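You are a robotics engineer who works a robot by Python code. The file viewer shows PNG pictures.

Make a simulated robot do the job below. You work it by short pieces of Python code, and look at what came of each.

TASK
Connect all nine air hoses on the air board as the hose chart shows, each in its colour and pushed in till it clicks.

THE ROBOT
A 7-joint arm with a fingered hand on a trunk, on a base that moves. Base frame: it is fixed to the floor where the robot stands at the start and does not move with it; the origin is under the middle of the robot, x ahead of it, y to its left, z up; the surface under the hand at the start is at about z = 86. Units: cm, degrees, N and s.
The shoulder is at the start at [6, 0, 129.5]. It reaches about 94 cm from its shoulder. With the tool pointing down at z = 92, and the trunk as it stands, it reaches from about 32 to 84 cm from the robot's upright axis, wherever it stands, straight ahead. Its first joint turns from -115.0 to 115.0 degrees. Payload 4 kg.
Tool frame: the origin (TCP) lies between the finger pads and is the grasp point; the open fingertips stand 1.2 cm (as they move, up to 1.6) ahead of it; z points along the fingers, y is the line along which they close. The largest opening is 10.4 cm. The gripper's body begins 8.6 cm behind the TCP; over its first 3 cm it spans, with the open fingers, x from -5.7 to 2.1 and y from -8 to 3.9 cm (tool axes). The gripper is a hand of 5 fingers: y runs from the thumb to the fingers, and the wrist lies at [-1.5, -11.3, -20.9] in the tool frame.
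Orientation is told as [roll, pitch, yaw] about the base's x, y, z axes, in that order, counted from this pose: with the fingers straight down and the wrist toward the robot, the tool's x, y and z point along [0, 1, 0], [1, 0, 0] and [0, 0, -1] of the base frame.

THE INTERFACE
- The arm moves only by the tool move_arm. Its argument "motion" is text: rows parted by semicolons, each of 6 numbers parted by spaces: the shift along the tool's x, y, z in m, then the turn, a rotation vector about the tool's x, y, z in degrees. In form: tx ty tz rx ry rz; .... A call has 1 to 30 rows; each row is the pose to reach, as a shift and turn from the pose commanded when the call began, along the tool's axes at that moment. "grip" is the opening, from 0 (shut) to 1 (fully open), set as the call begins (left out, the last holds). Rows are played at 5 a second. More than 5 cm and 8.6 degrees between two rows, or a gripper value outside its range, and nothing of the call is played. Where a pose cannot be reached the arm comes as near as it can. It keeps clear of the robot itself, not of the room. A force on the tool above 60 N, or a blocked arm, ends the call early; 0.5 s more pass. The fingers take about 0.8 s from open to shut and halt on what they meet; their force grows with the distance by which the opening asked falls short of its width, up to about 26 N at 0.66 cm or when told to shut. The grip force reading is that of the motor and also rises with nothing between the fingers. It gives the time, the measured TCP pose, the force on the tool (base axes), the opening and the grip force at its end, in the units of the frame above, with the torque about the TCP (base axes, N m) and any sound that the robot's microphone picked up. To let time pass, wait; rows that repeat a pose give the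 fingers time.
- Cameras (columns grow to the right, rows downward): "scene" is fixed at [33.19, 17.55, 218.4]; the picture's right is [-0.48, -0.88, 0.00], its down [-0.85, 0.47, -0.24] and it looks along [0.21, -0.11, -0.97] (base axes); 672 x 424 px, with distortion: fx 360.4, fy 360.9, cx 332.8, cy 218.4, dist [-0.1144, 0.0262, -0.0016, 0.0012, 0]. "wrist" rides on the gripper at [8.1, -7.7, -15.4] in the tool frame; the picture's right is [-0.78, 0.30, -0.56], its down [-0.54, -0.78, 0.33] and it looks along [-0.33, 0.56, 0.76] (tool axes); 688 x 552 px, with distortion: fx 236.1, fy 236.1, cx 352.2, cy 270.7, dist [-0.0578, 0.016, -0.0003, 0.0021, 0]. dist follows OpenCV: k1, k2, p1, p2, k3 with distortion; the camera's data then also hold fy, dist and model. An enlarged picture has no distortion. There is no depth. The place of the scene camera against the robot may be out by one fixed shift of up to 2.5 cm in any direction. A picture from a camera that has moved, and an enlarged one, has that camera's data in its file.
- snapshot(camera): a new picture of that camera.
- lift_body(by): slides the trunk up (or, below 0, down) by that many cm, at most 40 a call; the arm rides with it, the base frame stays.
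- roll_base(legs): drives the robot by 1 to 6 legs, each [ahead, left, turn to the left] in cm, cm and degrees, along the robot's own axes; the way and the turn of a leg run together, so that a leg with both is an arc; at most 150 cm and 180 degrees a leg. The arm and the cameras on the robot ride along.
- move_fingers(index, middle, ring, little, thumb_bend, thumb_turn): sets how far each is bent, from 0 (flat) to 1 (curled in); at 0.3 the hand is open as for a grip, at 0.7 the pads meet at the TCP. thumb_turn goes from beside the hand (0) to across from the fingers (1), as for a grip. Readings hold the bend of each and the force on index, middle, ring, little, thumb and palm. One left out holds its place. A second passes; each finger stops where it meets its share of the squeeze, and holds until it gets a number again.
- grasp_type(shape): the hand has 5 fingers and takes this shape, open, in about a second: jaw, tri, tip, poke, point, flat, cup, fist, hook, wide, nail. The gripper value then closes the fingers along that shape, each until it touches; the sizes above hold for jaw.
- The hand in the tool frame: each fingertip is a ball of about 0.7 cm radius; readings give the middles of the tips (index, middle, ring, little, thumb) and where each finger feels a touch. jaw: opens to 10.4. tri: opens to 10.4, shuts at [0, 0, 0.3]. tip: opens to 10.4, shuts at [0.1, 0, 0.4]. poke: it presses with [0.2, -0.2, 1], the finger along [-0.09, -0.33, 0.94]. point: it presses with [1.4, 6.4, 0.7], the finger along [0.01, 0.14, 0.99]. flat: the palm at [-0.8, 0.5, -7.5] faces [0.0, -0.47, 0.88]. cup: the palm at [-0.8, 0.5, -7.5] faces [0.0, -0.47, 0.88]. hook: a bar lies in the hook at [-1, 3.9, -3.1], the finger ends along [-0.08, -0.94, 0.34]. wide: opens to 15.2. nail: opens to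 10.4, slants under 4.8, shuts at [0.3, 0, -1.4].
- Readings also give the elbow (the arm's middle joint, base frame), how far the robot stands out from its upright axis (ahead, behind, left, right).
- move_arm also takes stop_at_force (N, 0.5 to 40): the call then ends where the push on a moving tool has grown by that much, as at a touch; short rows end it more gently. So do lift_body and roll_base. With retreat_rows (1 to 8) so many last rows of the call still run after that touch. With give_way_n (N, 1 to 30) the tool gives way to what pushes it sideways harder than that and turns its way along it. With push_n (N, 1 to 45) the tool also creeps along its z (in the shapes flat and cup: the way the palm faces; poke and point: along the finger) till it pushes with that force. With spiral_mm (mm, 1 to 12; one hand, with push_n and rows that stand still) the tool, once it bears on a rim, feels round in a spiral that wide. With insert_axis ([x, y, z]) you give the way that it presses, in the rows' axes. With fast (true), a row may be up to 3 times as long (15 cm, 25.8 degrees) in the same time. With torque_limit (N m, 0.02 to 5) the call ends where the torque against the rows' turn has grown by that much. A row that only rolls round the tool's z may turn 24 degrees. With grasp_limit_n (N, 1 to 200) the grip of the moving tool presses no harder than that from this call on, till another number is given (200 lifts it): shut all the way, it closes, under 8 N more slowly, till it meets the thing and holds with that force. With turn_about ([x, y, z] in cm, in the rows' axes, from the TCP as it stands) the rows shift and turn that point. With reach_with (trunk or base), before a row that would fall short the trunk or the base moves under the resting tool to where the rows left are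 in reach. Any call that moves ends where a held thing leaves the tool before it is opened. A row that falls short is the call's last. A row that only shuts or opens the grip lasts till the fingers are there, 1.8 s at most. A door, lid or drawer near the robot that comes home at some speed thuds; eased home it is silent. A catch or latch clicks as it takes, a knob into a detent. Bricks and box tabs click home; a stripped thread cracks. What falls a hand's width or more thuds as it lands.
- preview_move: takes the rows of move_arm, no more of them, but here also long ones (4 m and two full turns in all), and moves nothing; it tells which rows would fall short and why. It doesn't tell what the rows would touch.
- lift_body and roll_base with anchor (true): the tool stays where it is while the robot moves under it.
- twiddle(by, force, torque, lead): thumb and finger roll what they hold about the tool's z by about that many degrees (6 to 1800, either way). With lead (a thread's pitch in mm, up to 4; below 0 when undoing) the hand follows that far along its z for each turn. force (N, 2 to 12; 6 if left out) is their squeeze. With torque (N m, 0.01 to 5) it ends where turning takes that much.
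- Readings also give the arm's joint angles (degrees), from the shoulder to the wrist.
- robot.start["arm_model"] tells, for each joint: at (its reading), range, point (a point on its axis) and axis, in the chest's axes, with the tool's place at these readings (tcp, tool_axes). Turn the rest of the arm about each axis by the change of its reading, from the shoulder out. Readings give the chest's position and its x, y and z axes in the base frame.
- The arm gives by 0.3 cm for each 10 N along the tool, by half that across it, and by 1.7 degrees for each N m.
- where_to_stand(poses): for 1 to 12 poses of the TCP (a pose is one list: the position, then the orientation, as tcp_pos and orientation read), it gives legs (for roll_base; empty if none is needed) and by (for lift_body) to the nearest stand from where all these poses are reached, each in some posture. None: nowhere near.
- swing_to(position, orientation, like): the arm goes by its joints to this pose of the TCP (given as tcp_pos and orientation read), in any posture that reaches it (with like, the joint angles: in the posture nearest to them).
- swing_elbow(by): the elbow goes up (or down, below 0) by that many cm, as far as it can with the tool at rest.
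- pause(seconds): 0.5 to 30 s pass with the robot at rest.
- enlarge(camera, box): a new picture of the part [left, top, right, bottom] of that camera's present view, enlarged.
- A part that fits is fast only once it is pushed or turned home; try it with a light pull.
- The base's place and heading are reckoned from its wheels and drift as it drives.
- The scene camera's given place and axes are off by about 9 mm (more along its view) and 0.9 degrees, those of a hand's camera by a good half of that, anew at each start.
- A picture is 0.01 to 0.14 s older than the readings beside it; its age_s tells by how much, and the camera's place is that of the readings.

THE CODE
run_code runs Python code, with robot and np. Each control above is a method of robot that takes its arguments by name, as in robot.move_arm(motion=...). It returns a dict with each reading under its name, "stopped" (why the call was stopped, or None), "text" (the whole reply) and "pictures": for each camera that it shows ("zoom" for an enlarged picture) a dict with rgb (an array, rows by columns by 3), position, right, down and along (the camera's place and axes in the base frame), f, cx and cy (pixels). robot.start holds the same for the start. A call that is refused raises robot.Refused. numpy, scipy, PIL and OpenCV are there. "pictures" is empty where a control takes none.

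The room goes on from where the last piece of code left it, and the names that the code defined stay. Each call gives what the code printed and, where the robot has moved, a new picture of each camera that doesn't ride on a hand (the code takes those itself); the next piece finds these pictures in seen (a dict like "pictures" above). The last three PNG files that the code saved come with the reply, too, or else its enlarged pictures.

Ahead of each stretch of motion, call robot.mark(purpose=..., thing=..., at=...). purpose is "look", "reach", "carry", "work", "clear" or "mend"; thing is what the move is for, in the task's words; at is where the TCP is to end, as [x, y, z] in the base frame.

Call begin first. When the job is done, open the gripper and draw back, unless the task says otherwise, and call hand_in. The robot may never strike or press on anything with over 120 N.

Request:
begin()

```text
The code runs in /workdir/runs/start0.
t: 0.0
tcp_pos: [45.7, 8.18, 124.77]
orientation: [0.1, 0.0, 0.0]
contact_force: [0.5, 0.2, 0.1]
ft_torque: [0.0, 0.02, 0.01]
width: 10.36
grasp_force: 0.0
shape: jaw
bend: [0.3, 0.3, 0.3, 0.3, 0.3, 0.97]
finger forces: [0.0, 0.1, 0.0, 0.0, 0.0, 0.0]
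fingertips: [[0.6, 5.85, 0.3], [-1.04, 5.88, 0.37], [-2.74, 5.89, -0.07], [-4.24, 5.65, -1.9], [0.01, -5.85, 0.1]]
joint angles: [-9.5, -1.0, 3.6, 123.3, -20.5, 22.7, 29.5]
elbow: [5.36, -0.13, 164.35]
trunk travel left (down, up): [-87.5, 11.5]
robot x, y, heading: [0.06, 0.33, -0.3]
stands out: [53.3, 27.6, 27.6, 27.6]
chest position: [0.05, 0.03, 129.43]
chest axes: [[1.0, 0.0, -0.0007], [0.0, 1.0, -0.0008], [0.0007, 0.0008, 1.0]]
at 0 s; pictures: scene
```

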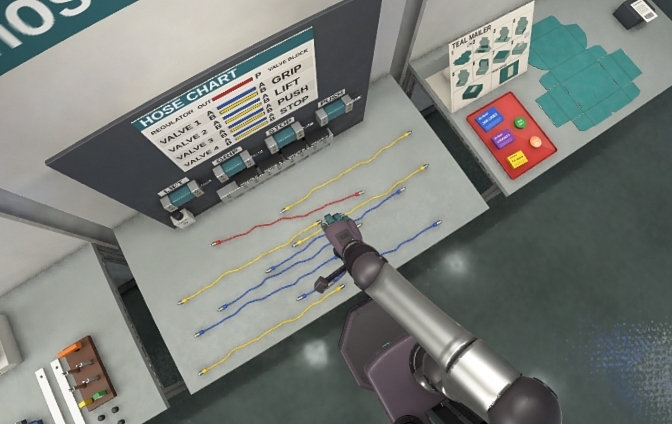

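```python
from PIL import Image
import cv2
print(robot.start.keys())
for k,v in robot.start.items():
    if k not in('pictures','text'): print(k,v)
for k,v in robot.start['pictures'].items():
    print(k,{a:b for a,b in v.items() if a!='rgb'})
def save(p,n): Image.fromarray(p['rgb']).save(n)
r=robot.enlarge(camera='scene',box=[120,15,330,185]); z1=r['pictures']['zoom']; save(z1,'a.png'); print({a:b for a,b in z1.items() if a!='rgb'}, z1['rgb'].shape)
r=robot.enlarge(camera='scene',box=[150,80,370,240]); z2=r['pictures']['zoom']; save(z2,'b.png')
r=robot.snapshot(camera='wrist'); w0=r['pictures']['wrist']; save(w0,'c.png'); print({a:b for a,b in w0.items() if a!='rgb'})
```

```text
dict_keys(['stopped', 'text', 't', 'tcp_pos', 'orientation', 'contact_force', 'ft_torque', 'width', 'grasp_force', 'shape', 'bend', 'finger forces', 'fingertips', 'joint angles', 'elbow', 'trunk travel left (down, up)', 'robot x, y, heading', 'stands out', 'chest position', 'chest axes', 'pictures', 'arm_model'])
stopped None
t 0.0
tcp_pos [45.7, 8.18, 124.77]
orientation [0.1, 0.0, 0.0]
contact_force [0.5, 0.2, 0.1]
ft_torque [0.0, 0.02, 0.01]
width 10.36
grasp_force 0.0
shape jaw
bend [0.3, 0.3, 0.3, 0.3, 0.3, 0.97]
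finger forces [0.0, 0.1, 0.0, 0.0, 0.0, 0.0]
fingertips [[0.6, 5.85, 0.3], [-1.04, 5.88, 0.37], [-2.74, 5.89, -0.07], [-4.24, 5.65, -1.9], [0.01, -5.85, 0.1]]
joint angles [-9.5, -1.0, 3.6, 123.3, -20.5, 22.7, 29.5]
elbow [5.36, -0.13, 164.35]
trunk travel left (down, up) [-87.5, 11.5]
robot x, y, heading [0.06, 0.33, -0.3]
stands out [53.3, 27.6, 27.6, 27.6]
chest position [0.05, 0.03, 129.43]
chest axes [[1.0, 0.0, -0.0007], [0.0, 1.0, -0.0008], [0.0007, 0.0008, 1.0]]
arm_model {'at': [-9.47, -1.01, 3.61, 123.3, -20.46, 22.74, 29.53], 'range': [[-112.0, 112.0], [-18.0, 155.0], [-147.0, 147.0], [2.0, 152.0], [-164.0, 164.0], [-115.0, 115.0], [-172.0, 172.0]], 'point': [[5.92, -0.09, -9.98], [5.91, -0.1, 0.02], [5.72, -0.14, 10.51], [5.28, -0.23, 35.01], [14.51, 1.91, 29.03], [34.12, 6.46, 16.34], [38.33, 6.46, 10.75]], 'axis': [[0.0007, 0.0008, -1.0], [-0.1644, 0.9864, 0.0007], [-0.0181, -0.0037, 0.9998], [-0.2263, 0.9741, -0.0005], [0.824, 0.1911, -0.5334], [-0.3936, 0.8703, -0.2961], [0.6023, 0.0008, -0.7983]], 'slides': [False, False, False, False, False, False, False], 'tcp': [45.48, 7.98, -4.58], 'tool_axes': [[-0.0001, 1.0, 0.0009], [1.0, 0.0001, 0.0006], [0.0006, 0.0009, -1.0]]}
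scene {'position': array([ 33.19,  17.55, 218.4 ]), 'right': array([-0.4817, -0.8763,  0.    ]), 'down': array([-0.8511,  0.4678, -0.2383]), 'along': array([ 0.2088, -0.1148, -0.9712]), 'f': 360.4, 'cx': 332.8, 'cy': 218.4, 'fy': 360.9, 'dist': array([-0.1144,  0.0262, -0.0016,  0.0012,  0.    ]), 'model': 'radial', 'age_s': 0.112}
wrist {'position': array([ 37.92,  16.43, 140.28]), 'right': array([ 0.2974, -0.7758,  0.5566]), 'down': array([-0.7769, -0.5354, -0.3313]), 'along': array([ 0.5551, -0.3338, -0.7619]), 'f': 236.1, 'cx': 352.2, 'cy': 270.7, 'fy': 236.1, 'dist': array([-0.0578,  0.016 , -0.0003,  0.0021,  0.    ]), 'model': 'radial', 'age_s': 0.1}
{'position': array([ 33.19,  17.55, 218.4 ]), 'right': array([-0.4817, -0.8763,  0.    ]), 'down': array([-0.8511,  0.4678, -0.2383]), 'along': array([ 0.2088, -0.1148, -0.9712]), 'f': 822.2, 'cx': 601.3, 'cy': 498.5, 'age_s': 0.112} (422, 672, 3)
{'position': array([ 37.92,  16.43, 140.28]), 'right': array([ 0.2974, -0.7758,  0.5566]), 'down': array([-0.7769, -0.5354, -0.3313]), 'along': array([ 0.5551, -0.3338, -0.7619]), 'f': 236.1, 'cx': 352.2, 'cy': 270.7, 'fy': 236.1, 'dist': array([-0.0578,  0.016 , -0.0003,  0.0021,  0.    ]), 'model': 'radial', 'age_s': 0.1}
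at 0 s; pictures: a.png, b.png, c.png
```

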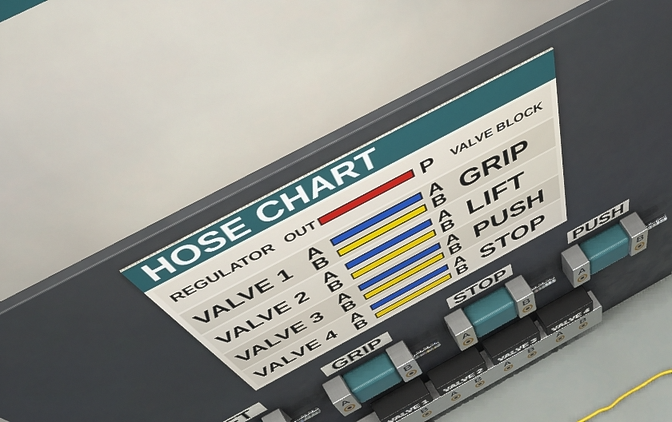

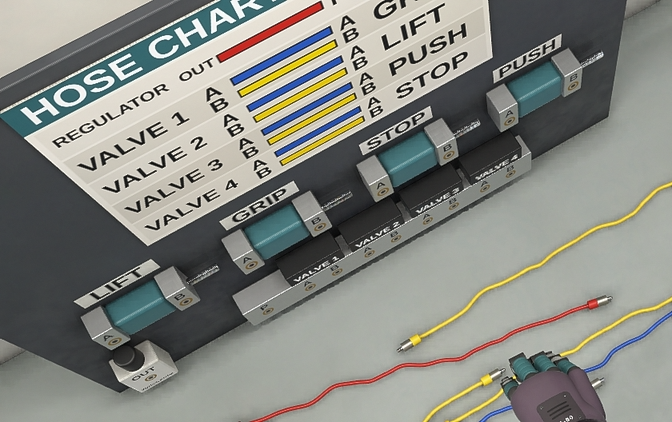

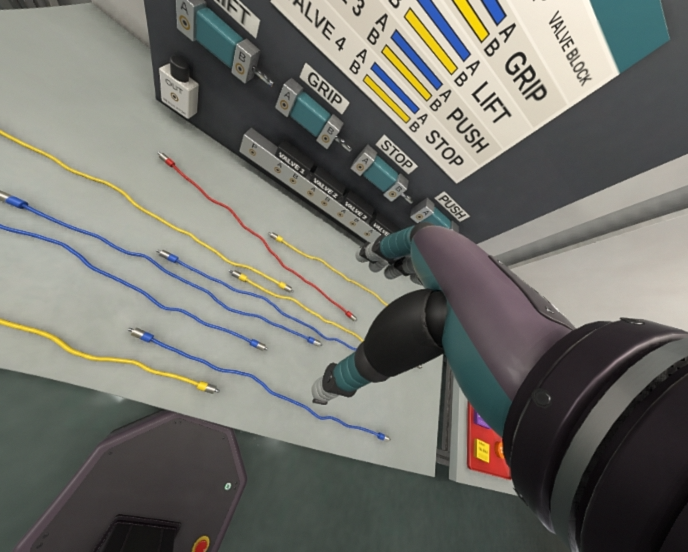

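```python
def zoom(cam,box,n=None):
    r=robot.enlarge(camera=cam,box=box); z=r['pictures']['zoom']
    if n: save(z,n)
    return z
za=zoom('scene',[155,160,255,235],'a.png')
zb=zoom('scene',[240,110,340,185],'b.png')
zc=zoom('wrist',[150,0,350,170],'c.png')
print(za['rgb'].shape, zc['rgb'].shape)
```

```text
(422, 672, 3) (548, 688, 3)
at 0 s; pictures: a.png, b.png, c.png
```

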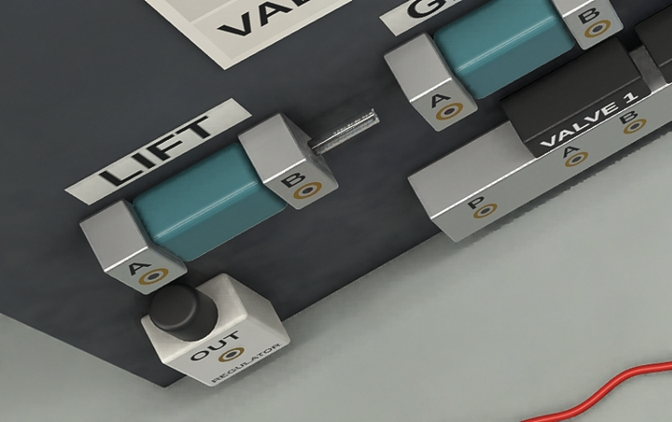

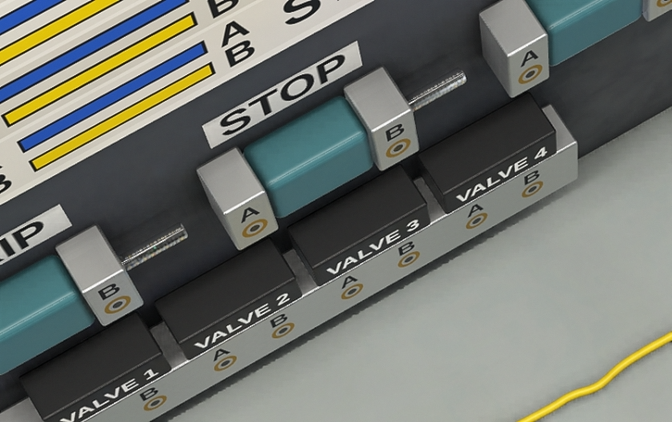

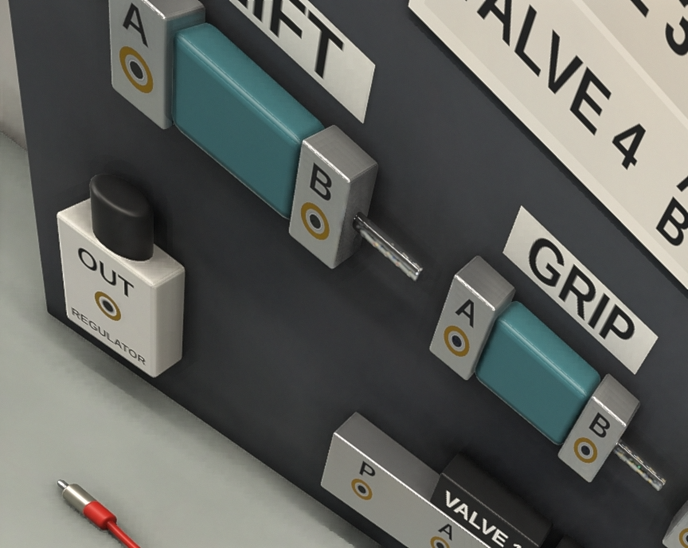

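```python
zd=zoom('wrist',[100,290,280,420],'a.png')
ze=zoom('wrist',[230,110,410,270],'b.png')
zf=zoom('scene',[160,180,460,400],'c.png')
```

```text
at 0 s; pictures: a.png, b.png, c.png
```

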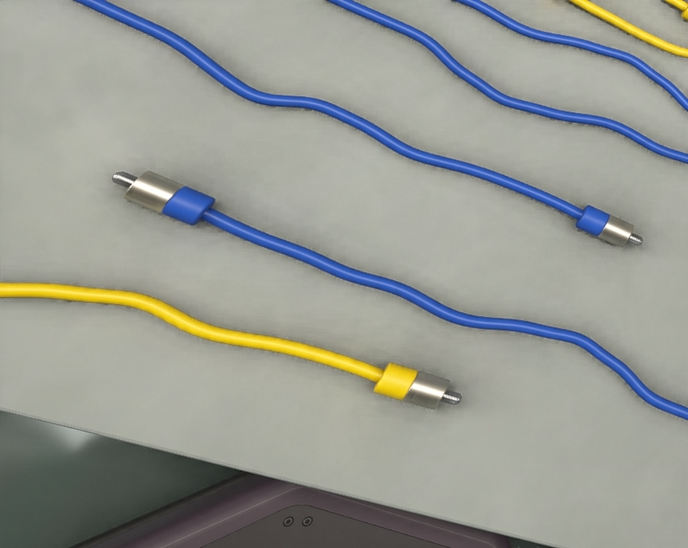

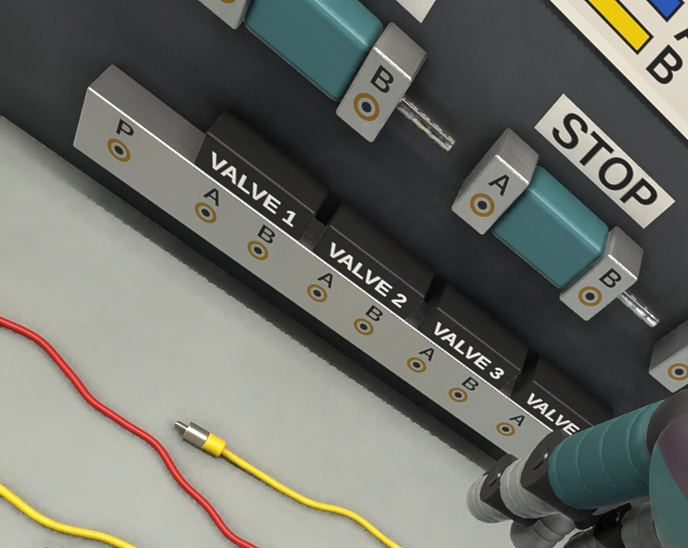

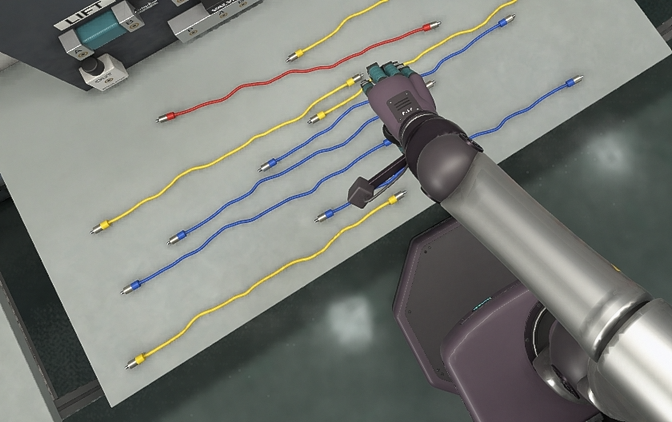

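```python
from scipy.spatial.transform import Rotation as Rot
from scipy.optimize import least_squares
np.set_printoptions(precision=2,suppress=True,linewidth=160)
def camR(p): return np.array([p['right'],p['down'],p['along']]).T
def ray(p,u,v):
    if 'dist' in p:
        K=np.array([[p['f'],0,p['cx']],[0,p.get('fy',p['f']),p['cy']],[0,0,1]])
        x,y=cv2.undistortPointsIter(np.array([[[u,v]]],float),K,np.array(p['dist']),None,None,(3,50,1e-9))[0,0]
    else:
        x=(u-p['cx'])/p['f']; y=(v-p['cy'])/p['f']
    d=camR(p)@np.array([x,y,1.]); return np.array(p['position'],float),d/np.linalg.norm(d)
def proj(p,X):
    X=np.atleast_2d(X).astype(float); c=(X-p['position'])@camR(p)
    K=np.array([[p['f'],0,p['cx']],[0,p.get('fy',p['f']),p['cy']],[0,0,1]])
    uv,_=cv2.projectPoints(c,np.zeros(3),np.zeros(3),K,np.array(p.get('dist',np.zeros(5)),float))
    return uv[:,0,:].squeeze()
def tri(rays):
    A=np.zeros((3,3));b=np.zeros(3)
    for o,d in rays:
        M=np.eye(3)-np.outer(d,d);A+=M;b+=M@o
    X=np.linalg.solve(A,b)
    return X,[np.linalg.norm(np.cross(X-o,d)) for o,d in rays]
def onz(p,u,v,z):
    o,d=ray(p,u,v); return o+d*(z-o[2])/d[2]
obs={'LA':[(za,153,276),(zc,136,70)],'LB':[(za,307,190),(zc,315,221)],'OUT':[(za,231,354),(zc,107,305)],
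'GA':[(za,449,111),(zc,456,341)],'GB':[(za,597,28),(zc,585,450)],'P':[(za,484,210),(zc,361,489)],
'1A':[(za,575,158),(ze,205,212)],'1B':[(zb,154,402),(ze,258,250)],'2A':[(zb,224,363),(ze,316,293)],'2B':[(zb,282,330),(ze,363,326)],
'3A':[(zb,351,290),(ze,416,365)],'3B':[(zb,408,259),(ze,458,395)],'4A':[(zb,476,220),(ze,505,428)],
'SA':[(zb,254,228),(ze,482,204)],'SB':[(zb,399,147),(ze,589,296)],'PA':[(zb,530,74),(ze,678,371)],
'bl_tip':[(zf,315,219),(zd,114,177)],'ye_tip':[(zf,405,194),(zd,461,399)],'red':[(zf,156,120),(zc,58,483)],'y1':[(zf,288,59),(ze,176,424)]}
for k,v in obs.items():
    X,e=tri([ray(*a) for a in v]); print(k,X,np.round(e,2))
```

```text
LA [ 84.16  48.79 108.9 ] [0.37 0.37]
LB [ 84.87  38.91 108.69] [0.25 0.25]
OUT [84.1  50.91 93.1 ] [0.48 0.48]
GA [ 85.5   29.55 108.47] [0.14 0.14]
GB [ 86.12  19.51 108.36] [0.01 0.01]
P [85.71 32.31 92.11] [0.27 0.27]
1A [86.22 25.32 91.96] [0.17 0.17]
1B [86.46 20.75 91.93] [0.07 0.07]
2A [86.76 15.33 91.78] [0.02 0.02]
2B [86.93 10.77 91.93] [0.04 0.04]
3A [87.3   5.23 91.78] [0.12 0.12]
3B [87.28  0.74 92.08] [0.19 0.19]
4A [87.52 -4.65 92.21] [0.17 0.17]
SA [ 86.5   10.1  108.48] [0.13 0.13]
SB [ 87.    -0.   108.41] [0.18 0.18]
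PA [ 87.3   -9.29 108.58] [0.27 0.27]
bl_tip [40.73 27.43 89.95] [0.83 0.83]
ye_tip [37.05 10.67 96.84] [0.11 0.11]
red [74.81 47.96 84.92] [0.66 0.66]
y1 [74.56 18.17 82.31] [0.34 0.34]
at 0 s; pictures: none, as the robot has not moved
```

```python
def ortho(pics,z,xr,yr,s=10):
    xs=np.arange(xr[1],xr[0],-1/s); ys=np.arange(yr[1],yr[0],-1/s)
    Y,X=np.meshgrid(ys,xs); P=np.stack([X.ravel(),Y.ravel(),np.full(X.size,z)],1)
    out=np.zeros(X.shape+(3,),np.uint8)
    for p in pics:
        c=(P-p['position'])@camR(p)
        uv=proj(p,P).astype(np.float32); uv[c[:,2]<0.2*np.linalg.norm(c,axis=1)]=-10
        m=uv.reshape(X.shape+(2,))
        im=cv2.remap(p['rgb'],m[...,0],m[...,1],cv2.INTER_CUBIC)
        h,w=p['rgb'].shape[:2]
        ok=(m[...,0]>1)&(m[...,0]<w-2)&(m[...,1]>1)&(m[...,1]<h-2)
        out[ok]=im[ok]
    out=out.copy()
    for x in range(int(np.ceil(xr[0]/10))*10,int(xr[1])+1,10):
        r=int((xr[1]-x)*s); cv2.line(out,(0,r),(12,r),(0,0,0),1); cv2.putText(out,str(x),(14,r+4),0,0.4,(255,0,255),1)
        for y in range(int(np.ceil(yr[0]/10))*10,int(yr[1])+1,10):
            cv2.drawMarker(out,(int((yr[1]-y)*s),r),(255,0,255),cv2.MARKER_CROSS,5,1)
    for y in range(int(np.ceil(yr[0]/10))*10,int(yr[1])+1,10):
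        c=int((yr[1]-y)*s); cv2.putText(out,str(y),(c-8,12),0,0.4,(255,0,255),1)
    return out
def scene_tiles():
    T=[]
    for bx in [[100,190,280,310],[160,280,340,400],[220,190,400,310],[200,110,380,230],[330,70,510,190],[330,160,510,280]]:
        T.append(zoom('scene',bx))
    return T
s0=robot.start['pictures']['scene']
T0=scene_tiles()
Image.fromarray(ortho([s0]+T0,86.6,(20,100),(-45,85),9)).save('a.png')
Image.fromarray(ortho([w0,zd,zc,ze],86.6,(20,100),(-45,85),9)).save('b.png')
for a in [(114,177),(132,187),(168,199),(208,211),(150,172),(140,206)]: print(a,onz(zd,*a,86.6))
for a in [(461,399),(445,394),(412,386),(380,378),(432,374),(424,408)]: print(a,onz(zd,*a,86.6))
```

```text
(114, 177) [40.05 27.99 86.6 ]
(132, 187) [39.95 27.16 86.6 ]
(168, 199) [40.04 25.7  86.6 ]
(208, 211) [40.2  24.06 86.6 ]
(150, 172) [40.77 27.02 86.6 ]
(140, 206) [39.37 26.39 86.6 ]
(461, 399) [36.74  9.4  86.6 ]
(445, 394) [36.7  10.21 86.6 ]
(412, 386) [36.54 11.81 86.6 ]
(380, 378) [36.39 13.31 86.6 ]
(432, 374) [37.3  11.28 86.6 ]
(424, 408) [35.86 10.75 86.6 ]
at 0 s; pictures: a.png, b.png
```

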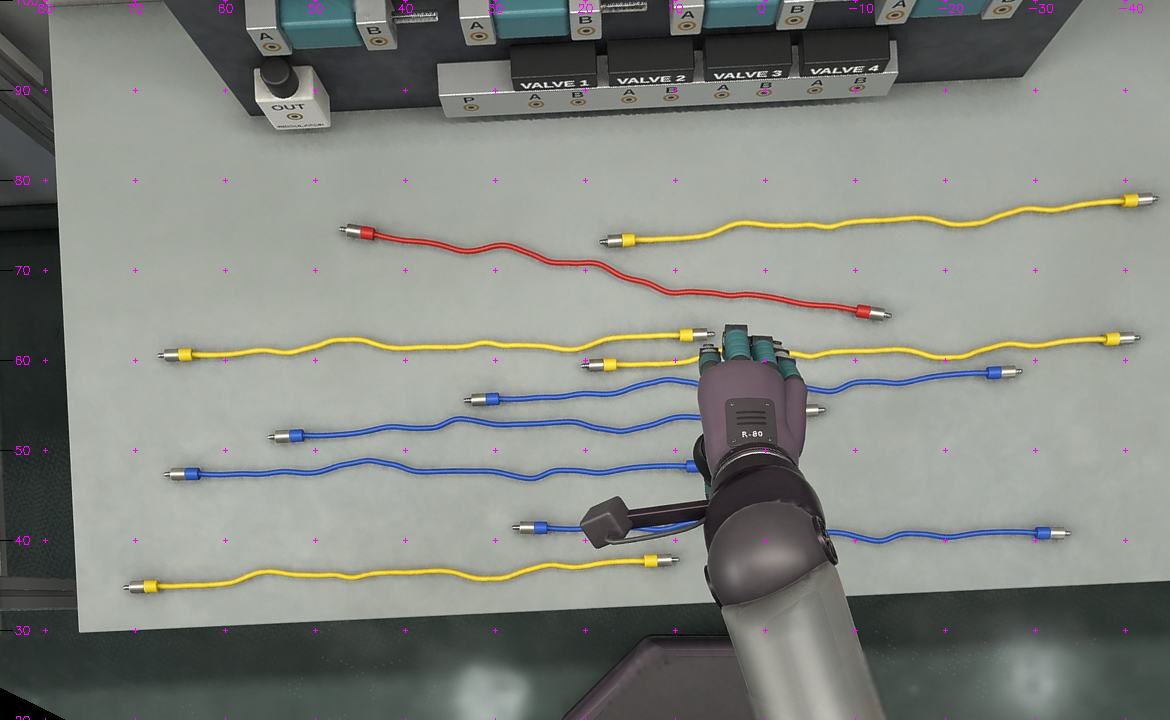

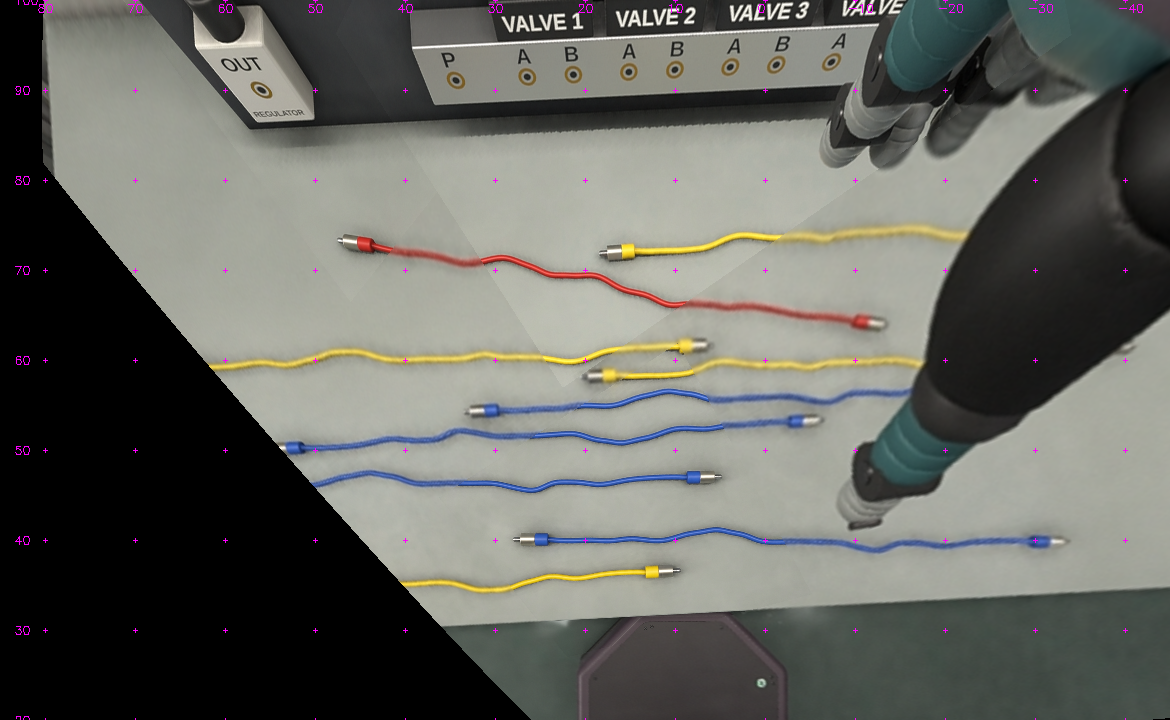

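```python
robot.mark(purpose='reach',thing='red hose plug',at=[64,-12,87])
r=robot.grasp_type(shape='tip'); print(r['text'])
w1=robot.snapshot(camera='wrist')['pictures']['wrist']; save(w1,'a.png')
zoom('wrist',[280,190,520,430],'b.png'); zoom('scene',[300,195,400,300],'c.png')
```

```text
t: 0.9
tcp_pos: [45.73, 8.19, 124.72]
orientation: [0.0, 0.1, 0.0]
contact_force: [0.9, 0.3, -0.4]
ft_torque: [-0.05, 0.0, -0.02]
width: 10.34
grasp_force: 0.1
shape: tip
bend: [0.31, 0.9, 0.92, 0.92, 0.3, 0.97]
finger forces: [0.1, 0.1, 0.1, 0.1, 0.0, 0.0]
fingertips: [[0.15, 5.84, 0.25], [-0.84, -0.41, -4.24], [-2.5, -0.8, -4.95], [-3.59, -0.98, -5.49], [0.01, -5.85, 0.1]]
joint angles: [-9.5, -0.9, 3.6, 123.2, -20.7, 22.7, 29.7]
elbow: [5.28, -0.12, 164.58]
trunk travel left (down, up): [-87.5, 11.5]
robot x, y, heading: [0.06, 0.33, -0.3]
stands out: [52.4, 27.6, 27.6, 27.6]
chest position: [0.04, 0.03, 129.43]
chest axes: [[1.0, 0.0, -0.0007], [0.0, 1.0, -0.0008], [0.0007, 0.0008, 1.0]]
at 1 s; pictures: scene, a.png, b.png, c.png
```

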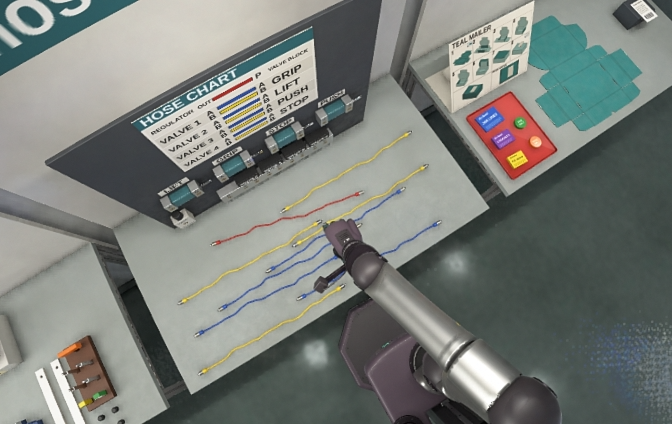

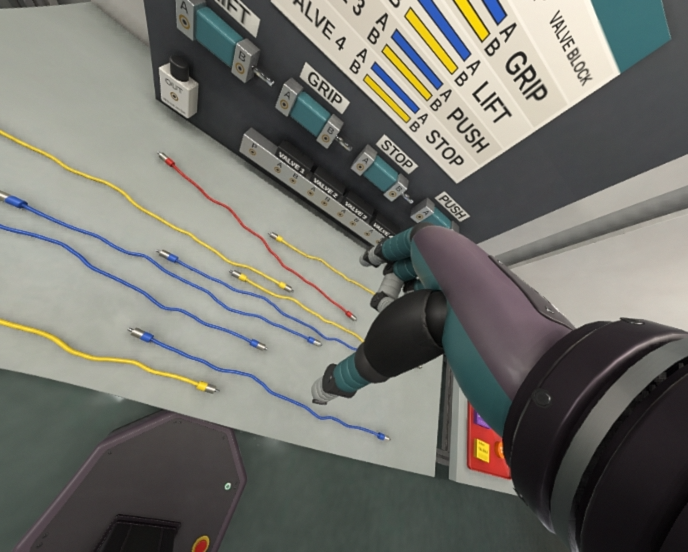

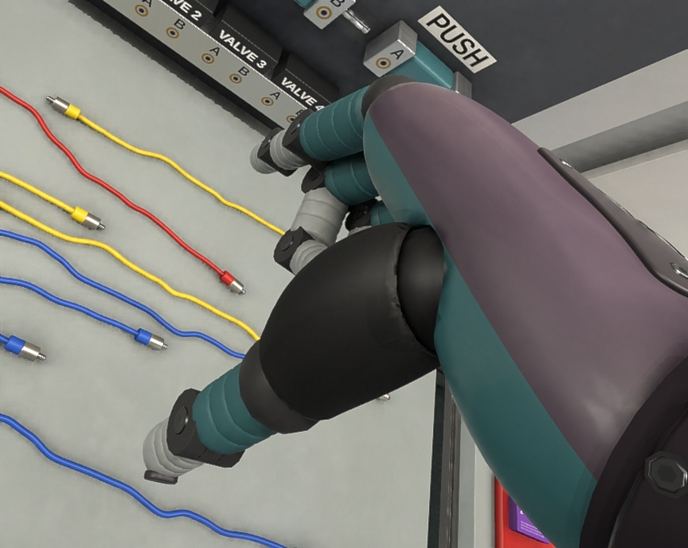

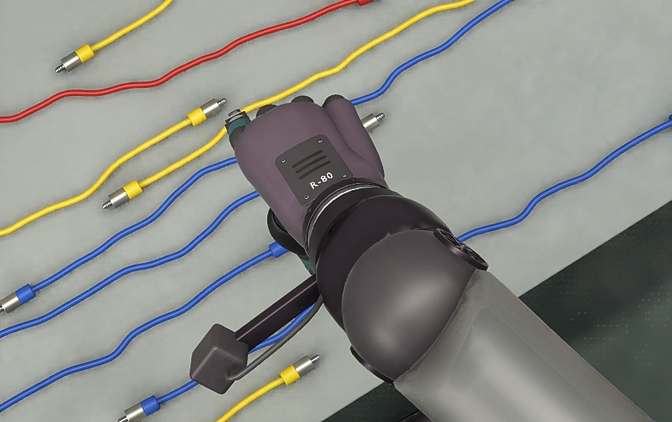

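```python
AM=robot.start['arm_model']
R0=np.array([[0,1,0],[1,0,0],[0,0,-1.]]).T
def ori2R(o): return Rot.from_euler('xyz',o,degrees=True).as_matrix()@R0
def R2ori(R): return Rot.from_matrix(R@R0.T).as_euler('xyz',degrees=True)
_at=np.array(AM['at']);_pt=np.array(AM['point']);_ax=np.array(AM['axis']);_ax/=np.linalg.norm(_ax,axis=1)[:,None];_rg=np.array(AM['range'])
def fk(q,chest):
    R=np.eye(3);t=np.zeros(3);pts=[]
    for i in range(7):
        pts.append(R@_pt[i]+t+chest)
        Ri=Rot.from_rotvec(_ax[i]*np.radians(q[i]-_at[i])).as_matrix()
        t=t+R@(_pt[i]-Ri@_pt[i]); R=R@Ri
    return R@np.array(AM['tcp'])+t+chest, R@np.array(AM['tool_axes']).T, np.array(pts)
def ik(p,R,chest,q0):
    def f(q):
        a,b,_=fk(q,chest)
        return np.r_[a-p,Rot.from_matrix(b@R.T).as_rotvec()*30,0.002*(q-q0),0.004*q[2]]
    s=least_squares(f,np.clip(q0,_rg[:,0]+.1,_rg[:,1]-.1),bounds=(_rg[:,0],_rg[:,1]),max_nfev=60)
    return s.x,np.linalg.norm(s.fun[:6])
UP=np.array([0,0,1.])
def unit(v): v=np.array(v,float); return v/np.linalg.norm(v)
def toolR(e,s,t):
    e=unit(e);u=unit(UP-e*e[2]);t=np.radians(t)
    z=np.sin(t)*e-np.cos(t)*u;x=s*(np.cos(t)*e+np.sin(t)*u)
    return np.array([x,np.cross(z,x),z]).T
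NB=unit([np.cos(np.radians(2.8)),np.sin(np.radians(2.8)),0])
cases=[('Y1L',[72,16,86.7],[0,1,0],1),('RR',[64.5,-12,86.7],[-.15,-1,0],-1),('Y3L',[58.3,18,86.7],[0,1,0],1),('B1L',[54.4,31,86.7],[0,1,0],1),('B4L',[40,26,86.7],[0,1,0],1),('Y4R',[36.6,12,86.7],[0,-1,0],-1),('B2R',[53,-4,86.7],[0,-1,0],-1),
('4B',[85,-9,93],NB,1),('3A',[85,5,93],NB,1),('P',[83,32,93],NB,-1),('2B',[84,11,93],NB,-1)]
for chest in [np.array([0,0,129.4]),np.array([6,10,129.4]),np.array([8,12,122.])]:
    print(chest)
    for n,p,e,s in cases:
        q,err=ik(np.array(p,float),toolR(e,s,42),chest,_at); pts=fk(q,chest)[2]
        print(' ',n,np.round(q),round(err,2),'elbow',np.round(pts[3]),'wrist',np.round(pts[5]))
```

```text
[  0.    0.  129.4]
  Y1L [ -0.  89.   1.  57. -73. -33.  98.] 0.0 elbow [ 41.   0. 130.] wrist [ 61.   1. 101.]
  RR [-22.  86. -28.  74. -83.  23.  96.] 0.02 elbow [ 38.  13. 132.] wrist [ 55.   2. 103.]
  Y3L [  3.  80.   9.  89. -45. -40.  58.] 0.0 elbow [ 40.  -2. 135.] wrist [ 47.   3. 101.]
  B1L [-16.  80.   9.  91. -21. -42.  50.] 0.0 elbow [ 39.   9. 135.] wrist [ 43.  16. 101.]
  B4L [-15.  82.   8. 115. -16. -66.  41.] 0.0 elbow [ 39.   9. 135.] wrist [ 29.  11. 101.]
  Y4R [-66.  77. -13. 108. -77.  40. 126.] 0.01 elbow [ 20.  31. 137.] wrist [ 25.  25. 103.]
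  B2R [-61.  99. -51. 100.  15.  -5.  33.] 0.0 elbow [ 23.  30. 124.] wrist [ 42.   9. 103.]
  4B [  3.  93.  16.  33.  88. -43. -20.] 0.01 elbow [ 41.  -2. 127.] wrist [ 69.   2. 108.]
  3A [-10.  99.  20.  20.  93. -54. -23.] 0.01 elbow [ 40.   6. 124.] wrist [ 69.  16. 108.]
  P [ -18.  106.  -17.    2. -111.  -35.   57.] 0.63 elbow [ 38.  10. 120.] wrist [ 70.  20. 110.]
  2B [  -2.   96.  -13.   22. -101.  -47.   28.] 0.01 elbow [ 41.   1. 126.] wrist [ 72.  -1. 110.]
[  6.   10.  129.4]
  Y1L [ 11.  84.   1.  71. -74. -41.  86.] 0.0 elbow [ 46.   3. 133.] wrist [ 61.   1. 101.]
  RR [-26.  94. -47.  86.  32. -11.  -4.] 0.0 elbow [ 43.  25. 127.] wrist [ 55.   2. 103.]
  Y3L [ 17.  79.   6.  99. -57. -47.  54.] 0.0 elbow [ 45.  -0. 136.] wrist [ 47.   3. 101.]
  B1L [ -2.  80.   8. 105. -31. -53.  45.] 0.0 elbow [ 46.  11. 136.] wrist [ 43.  16. 101.]
  B4L [  9.  88.   7. 124. -35. -73.  26.] 0.0 elbow [ 46.   4. 131.] wrist [ 29.  11. 101.]
  Y4R [-103.   99.  -34.  124.   15.   -0.   65.] 0.0 elbow [  4.  44. 124.] wrist [ 25.  25. 103.]
  B2R [-25.  82. -25. 111.  38. -42. -23.] 0.01 elbow [ 43.  25. 134.] wrist [ 42.   9. 103.]
  4B [ 11.  83.   6.  55.  76. -33.   0.] 0.0 elbow [ 46.   3. 134.] wrist [ 69.   2. 108.]
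  3A [ -1.  83.   9.  56.  83. -44.   1.] 0.0 elbow [ 47.  10. 134.] wrist [ 69.  16. 108.]
  P [-12.  82.  -5.  52. -86. -34.   6.] 0.0 elbow [ 46.  17. 134.] wrist [ 71.  20. 110.]
  2B [  7.  84.  -8.  48. -96. -50.   6.] 0.0 elbow [ 46.   6. 133.] wrist [ 72.  -1. 110.]
[  8.  12. 122.]
  Y1L [ 14.  72.   2.  83. -77. -42.  86.] 0.0 elbow [ 46.   4. 133.] wrist [ 61.   1. 101.]
  RR [-10.  71. -28.  97.  44. -24. -44.] 0.0 elbow [ 46.  18. 134.] wrist [ 55.   2. 103.]
  Y3L [ 21.  66.   6. 110. -61. -47.  57.] 0.0 elbow [ 44.   0. 136.] wrist [ 47.   3. 101.]
  B1L [  1.  67.   8. 118. -32. -53.  45.] 0.0 elbow [ 46.  12. 136.] wrist [ 43.  16. 101.]
  B4L [ 15.  77.   7. 137. -38. -73.  24.] 0.0 elbow [ 47.   3. 130.] wrist [ 29.  11. 101.]
  Y4R [ -42.   69.    5.  137. -109.   63.  153.] 0.0 elbow [ 38.  34. 135.] wrist [ 25.  25. 103.]
  B2R [-14.  66. -19. 123.  32. -48. -34.] 0.0 elbow [ 45.  19. 136.] wrist [ 42.   9. 103.]
  4B [ 12.  71.   3.  67.  77. -30.   1.] 0.0 elbow [ 46.   5. 134.] wrist [ 69.   2. 108.]
  3A [ -0.  70.   6.  70.  84. -41.   2.] 0.0 elbow [ 47.  12. 134.] wrist [ 69.  16. 108.]
  P [-10.  69.  -3.  66. -87. -35.   5.] 0.0 elbow [ 46.  18. 134.] wrist [ 71.  20. 110.]
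  2B [  9.  72.  -7.  60. -99. -52.   5.] 0.0 elbow [ 47.   7. 133.] wrist [ 72.  -1. 110.]
at 1 s; pictures: none, as the robot has not moved
```

```python
import re,time,pickle
ST={}
def upd(r,cmd=None):
    ST['r']=r; ST['p']=np.array(r['tcp_pos'],float); ST['R']=ori2R(r['orientation'])
    if cmd is None or r['stopped']: ST['cp'],ST['cR']=ST['p'].copy(),ST['R'].copy()
    else: ST['cp'],ST['cR']=np.array(cmd[0],float),cmd[1]
    return r
def brief(r):
    extra=[l for l in r['text'].split('\n') if not re.match(r'^(t|tcp_pos|orientation|contact_force|ft_torque|width|grasp_force|shape|bend|finger forces|fingertips|joint angles|elbow|trunk travel left.*|robot x, y, heading|stands out|chest position|chest axes):',l)]
    print('t',r['t'],'p',r['tcp_pos'],'o',r['orientation'],'F',r['contact_force'],'w',r['width'],'gf',r['grasp_force'],'ff',r['finger forces'],'q',r['joint angles'],'stop',r['stopped'],extra)
def rows_of(poses):
    out=[]
    for p,R in poses:
        d=ST['cR'].T@(np.array(p)-ST['cp'])/100; w=Rot.from_matrix(ST['cR'].T@R).as_rotvec(degrees=True)
        out.append(' '.join('%.5f'%a for a in d)+' '+' '.join('%.3f'%a for a in w))
    return '; '.join(out)
def play(poses,quiet=False,**kw):
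    r=robot.move_arm(motion=rows_of(poses),**kw); upd(r,poses[-1])
    if not quiet: brief(r)
    return r
def slerp(Ra,Rb,s): return Ra@Rot.from_rotvec(Rot.from_matrix(Ra.T@Rb).as_rotvec()*s).as_matrix()
def line(p,R=None,step=3.0,ang=6.5,n=None):
    p=np.array(p,float); R=ST['cR'] if R is None else R
    if n is None: n=int(max(1,np.ceil(np.linalg.norm(p-ST['cp'])/step),np.ceil(np.degrees(Rot.from_matrix(ST['cR'].T@R).magnitude())/ang)))
    return [(ST['cp']+(p-ST['cp'])*(i/n),slerp(ST['cR'],R,i/n)) for i in range(1,n+1)]
def curve(way,step=4.0,ang=7.5,rnd=0.12):
    # smooth path through way = [(p,R),...] starting from the commanded pose
    from scipy.ndimage import gaussian_filter1d
    W=[(ST['cp'],ST['cR'])]+[(np.array(p,float),R) for p,R in way]
    P=[W[0][0]];Q=[Rot.from_matrix(W[0][1]).as_quat()]
    for (pa,Ra),(pb,Rb) in zip(W[:-1],W[1:]):
        L=max(np.linalg.norm(pb-pa)/step,np.degrees(Rot.from_matrix(Ra.T@Rb).magnitude())/ang,0.3); m=int(np.ceil(L*20))
        for i in range(1,m+1):
            P.append(pa+(pb-pa)*i/m); q=Rot.from_matrix(slerp(Ra,Rb,i/m)).as_quat(); Q.append(q if q@Q[-1]>0 else -q)
    P=np.array(P);Q=np.array(Q);pad=60
    P=np.vstack([[P[0]]*pad,P,[P[-1]]*pad]);Q=np.vstack([[Q[0]]*pad,Q,[Q[-1]]*pad])
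    P=gaussian_filter1d(P,10,axis=0,mode='nearest');Q=gaussian_filter1d(Q,10,axis=0,mode='nearest')
    a,b=pad-16,len(P)-pad+16; n=int(np.ceil((b-a)/20))
    idx=np.round(np.linspace(a,b,n+1)).astype(int)[1:]
    out=[(P[i],Rot.from_quat(Q[i]).as_matrix()) for i in idx]; out[-1]=W[-1]
    return out
robot.mark(purpose='reach',thing='yellow hose plug',at=[72,16,87])
r=upd(robot.roll_base(legs=[[4,11,0]])); print(r['text'])
w2=robot.snapshot(camera='wrist')['pictures']['wrist']; save(w2,'a.png')
```

```text
t: 2.6
tcp_pos: [49.89, 19.49, 124.73]
orientation: [0.0, 0.1, 0.1]
contact_force: [0.1, 1.0, -0.2]
ft_torque: [0.0, -0.02, 0.01]
width: 10.39
grasp_force: 0.1
shape: tip
bend: [0.3, 0.93, 0.95, 0.96, 0.3, 0.97]
finger forces: [0.0, 0.0, 0.0, 0.0, 0.0, 0.0]
fingertips: [[0.01, 5.77, 0.21], [-0.93, -0.42, -4.68], [-2.61, -0.74, -5.5], [-3.6, -0.82, -6.11], [-0.03, -6.07, 0.24]]
joint angles: [-9.5, -0.9, 3.6, 123.2, -20.5, 22.8, 29.6]
elbow: [9.65, 11.15, 164.53]
trunk travel left (down, up): [-87.5, 11.5]
robot x, y, heading: [4.46, 11.1, -0.2]
stands out: [52.5, 27.6, 27.6, 27.6]
chest position: [4.34, 11.38, 129.49]
chest axes: [[1.0, 0.0007, -0.0008], [-0.0007, 1.0, -0.0012], [0.0008, 0.0012, 1.0]]
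at 3 s; pictures: scene, a.png
```

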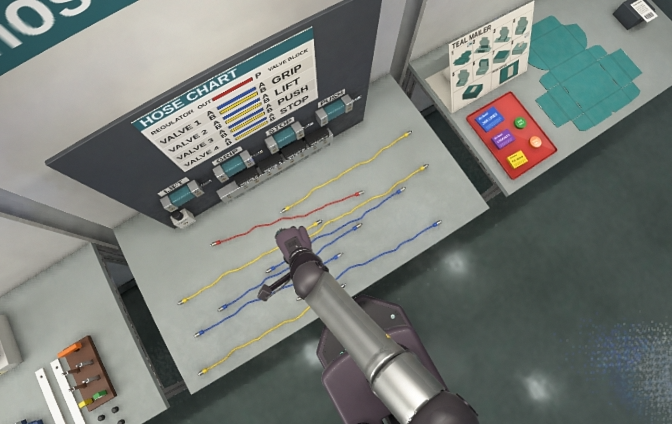

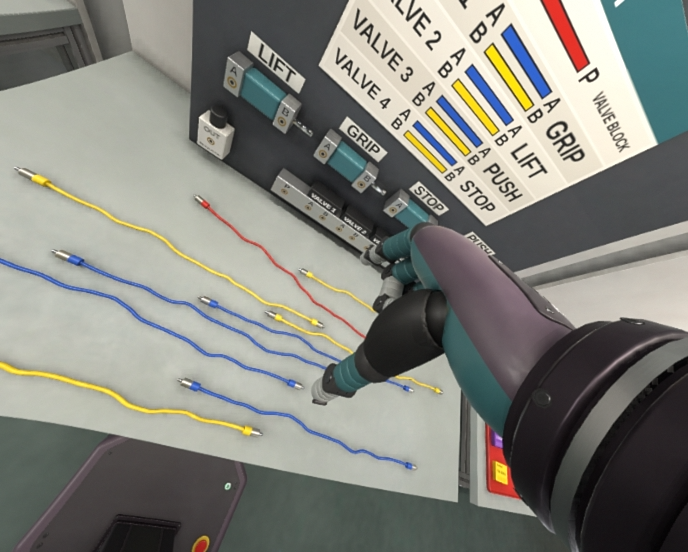

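```python
from scipy.ndimage import gaussian_filter, map_coordinates
from scipy.signal import fftconvolve
NAMES=['OUT','P','1A','1B','2A','2B','3A','3B','4A','4B','LA','LB','GA','GB','SA','SB','PA','PB']
PORT={k:tri([ray(*a) for a in obs[k]])[0] for k in NAMES if k in obs}
PORT['4B']=PORT['4A']+[0.22,-4.5,0]; PORT['PB']=PORT['PA']+[0.5,-10,0]
LB_=np.cross(UP,NB)
def zoom_at(cam,full,X,half=None,n=None):
    h,w=full['rgb'].shape[:2]; u,v=proj(full,X)
    hw=half or w/12; hh=hw*h/w
    u=np.clip(u,hw,w-hw);v=np.clip(v,hh,h-hh)
    return zoom(cam,[int(u-hw),int(v-hh),int(u+hw),int(v+hh)],n)
def patch(p,X,a,b,ha,hb,s):
    A,B=np.meshgrid(np.arange(-ha,ha+1e-6,1/s),np.arange(-hb,hb+1e-6,1/s))
    P=X+A.reshape(-1,1)*a+B.reshape(-1,1)*b
    m=proj(p,P).astype(np.float32).reshape(A.shape+(2,))
    return cv2.remap(p['rgb'],m[...,0],m[...,1],cv2.INTER_LINEAR),A,B
def find_ring(p,X,search=1.8,ro=0.75,ri=0.48):
    s=40; im,A,B=patch(p,X,-LB_,-UP,search+1.1,search+1.1,s)
    f=im.astype(float); br=(f[...,0]-f[...,2])/(f.sum(2)+60); br=np.clip(br,-0.02,0.35)
    g=np.arange(-42,43)/s; rr=np.hypot(*np.meshgrid(g,g))
    T=gaussian_filter(((rr<ro)&(rr>ri)).astype(np.float32),1.5)
    c=cv2.matchTemplate(br.astype(np.float32),T,cv2.TM_CCOEFF_NORMED)
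    i,j=np.unravel_index(c.argmax(),c.shape); sc=c[i,j]
    if 0<i<c.shape[0]-1 and 0<j<c.shape[1]-1:
        di=0.5*(c[i-1,j]-c[i+1,j])/(c[i-1,j]-2*c[i,j]+c[i+1,j]); dj=0.5*(c[i,j-1]-c[i,j+1])/(c[i,j-1]-2*c[i,j]+c[i,j+1])
    else: di=dj=0; sc=0
    a=A[0,0]+(j+dj+42)/s; b=B[0,0]+(i+di+42)/s
    Xf=X-a*LB_-b*UP
    vis=im.copy(); cv2.circle(vis,(int(round(j+dj+42)),int(round(i+di+42))),int(ro*s),(255,0,0),1)
    return Xf,sc,vis
VIEWS=[]
def sheet(ims,n,cols=6):
    if not ims: return
    h=max(i.shape[0] for i in ims);w=max(i.shape[1] for i in ims);rows=(len(ims)+cols-1)//cols
    S=np.zeros((rows*h,min(cols,len(ims))*w,3),np.uint8)
    for k,i in enumerate(ims): S[k//cols*h:k//cols*h+i.shape[0],k%cols*w:k%cols*w+i.shape[1]]=i
    Image.fromarray(S).save(n)
def see_ports(cam,full,names=NAMES,search=1.8,thr=0.75,n=None,pred=None):
    out={};ims=[];h,w=full['rgb'].shape[:2];zs=[]
    for k in names:
        X=(pred or PORT)[k]; c=(X-full['position'])@camR(full)
        if c[2]<0.45*np.linalg.norm(c): continue
        u,v=proj(full,X)
        if not(8<u<w-8 and 8<v<h-8): continue
        z=None
        for zz in zs:
            q=proj(zz,np.array([X+a*LB_+b*UP for a in(-2,2) for b in(-2,2)]))
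            if (q>0).all() and (q[:,0]<zz['rgb'].shape[1]).all() and (q[:,1]<zz['rgb'].shape[0]).all(): z=zz;break
        if z is None: z=zoom_at(cam,full,X); zs.append(z)
        Xf,sc,vis=find_ring(z,X,search)
        cv2.putText(vis,'%s %.2f'%(k,sc),(3,14),0,0.5,(255,255,0),1); ims.append(vis)
        if sc>thr: out[k]=camR(full).T@unit(Xf-full['position'])
    if n: sheet(ims,n)
    return dict(cam=cam,pos=np.array(full['position'],float),R=camR(full),obs=out)
sc1=robot.snapshot(camera='scene')['pictures']['scene']
VS=see_ports('scene',sc1,n='a.png',thr=0.6)
v=see_ports('wrist',w2,n='b.png'); VIEWS.append(v); print(list(VS['obs']),list(v['obs']))
T1=scene_tiles(); Image.fromarray(ortho([sc1]+T1,86.6,(20,100),(-45,85),9)).save('c.png')
```

```text
['OUT', 'P', '1A', '1B', '2A', '2B', '3A', '3B', '4A', '4B', 'LA', 'LB', 'GA', 'GB', 'SA', 'SB', 'PA', 'PB'] []
at 3 s; pictures: a.png, b.png, c.png
```

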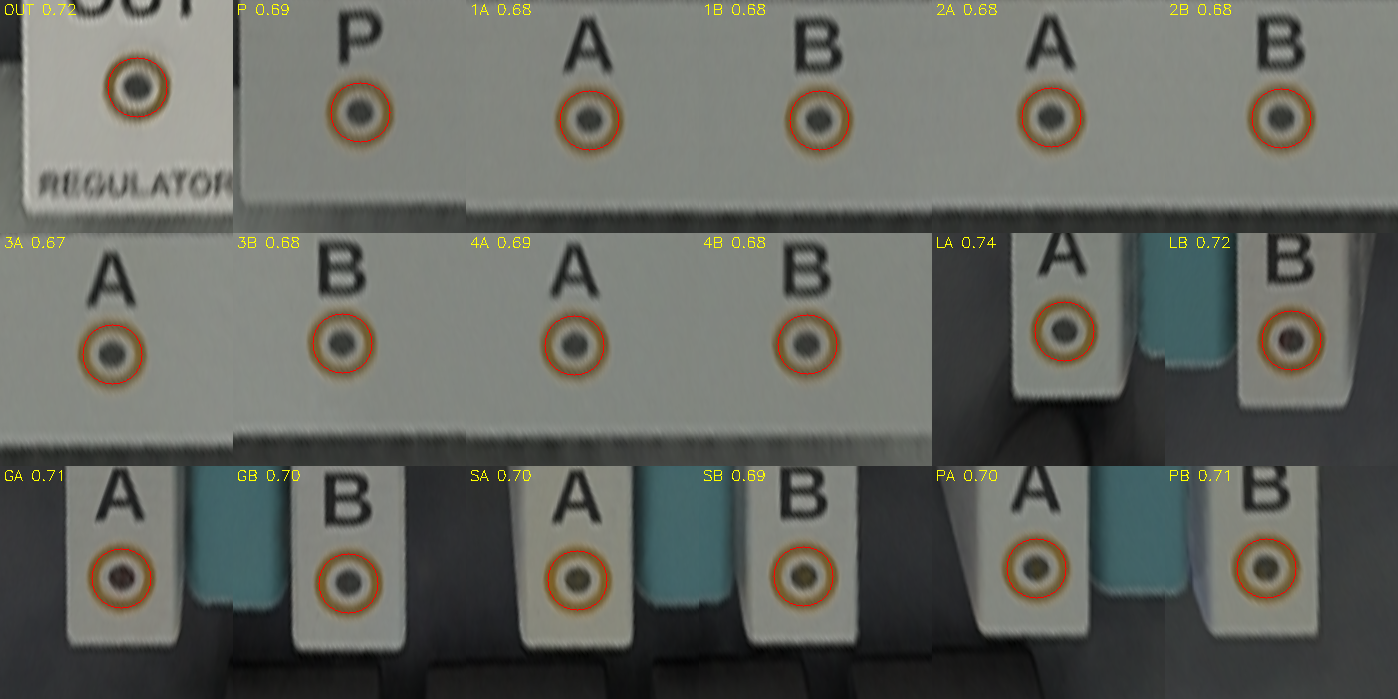

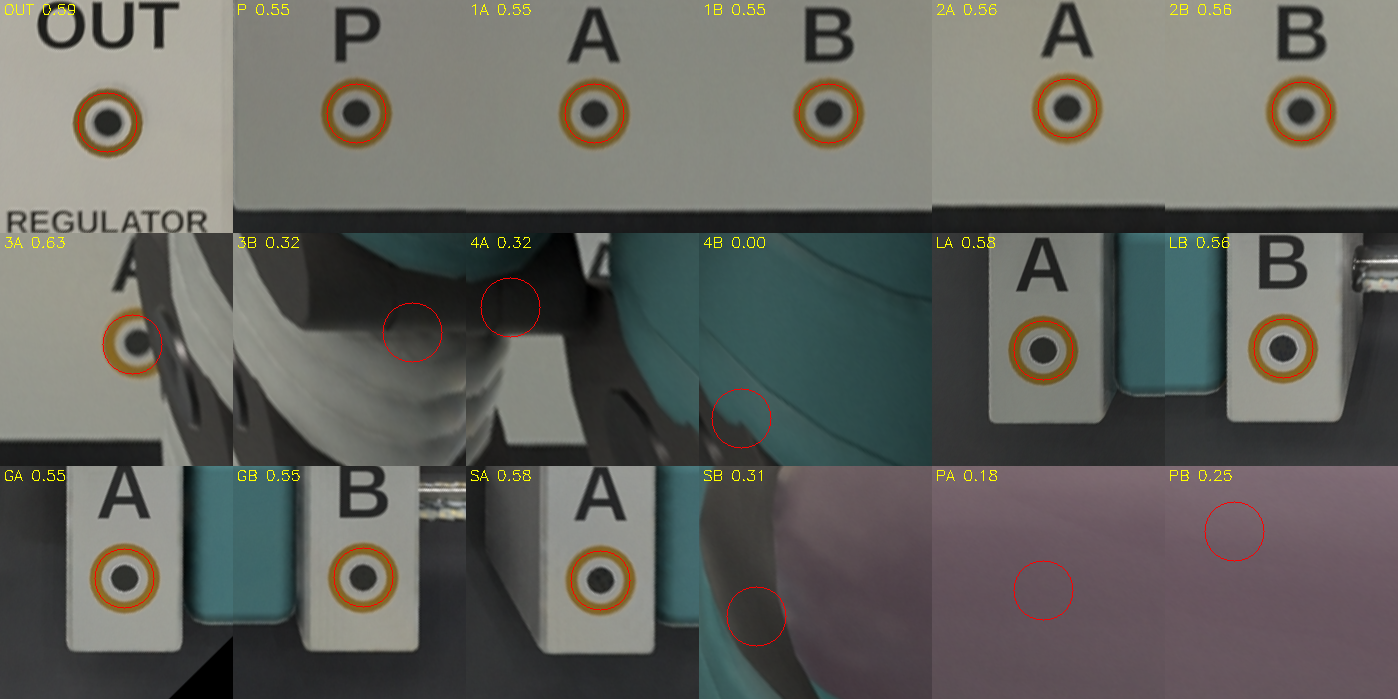

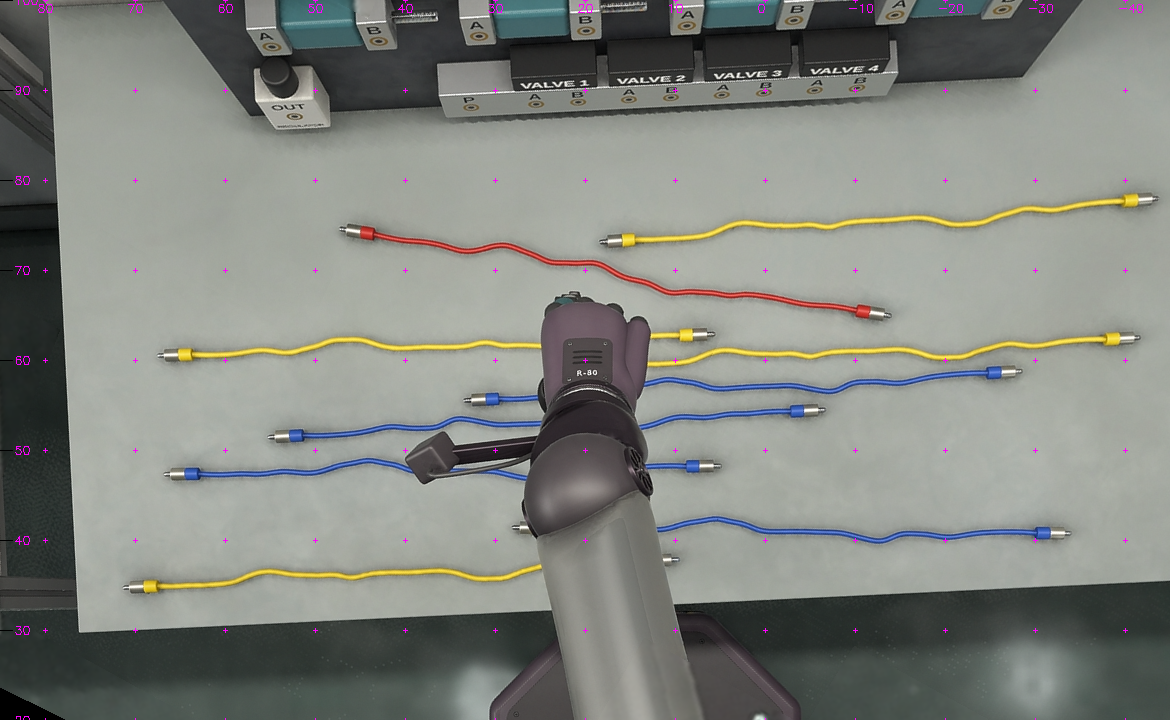

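```python
find_ring.__defaults__=(1.8,0.86,0.57)
VS=see_ports('scene',sc1,thr=0.75)
VIEWS.clear(); v=see_ports('wrist',w2,thr=0.88,n='b.png'); VIEWS.append(v); print(list(VS['obs']),list(v['obs']))
TILT=42
hov=np.array([70.5,14.5,96.5]); Rh=toolR([-0.02,1,0],1,TILT)
chest=np.array(ST['r']['chest position']); qn=np.array(ST['r']['joint angles'])
q,err=ik(hov,Rh,chest,np.array([11,80,1,71,-74,-41,86.])); print(q,err)
for s in np.linspace(0,1,6): print(fk(qn+(q-qn)*s,chest)[0])
```

```text
['OUT', 'P', '1A', '1B', '2A', '2B', '3A', '3B', '4A', '4B', 'LA', 'LB', 'GA', 'GB', 'SA', 'SB', 'PA', 'PB'] ['OUT', 'P', '1A', '1B', '2A', '2B', 'LA', 'LB', 'GA', 'GB', 'SA']
[ 13.3   70.44  -0.81  79.21 -82.52 -43.08  94.92] 0.0002797275787073315
[ 49.86  19.37 124.89]
[ 59.73  17.89 122.97]
[ 67.51  16.6  118.93]
[ 72.3   15.6  112.77]
[ 73.4   14.91 104.99]
[70.5 14.5 96.5]
at 3 s; pictures: b.png
```

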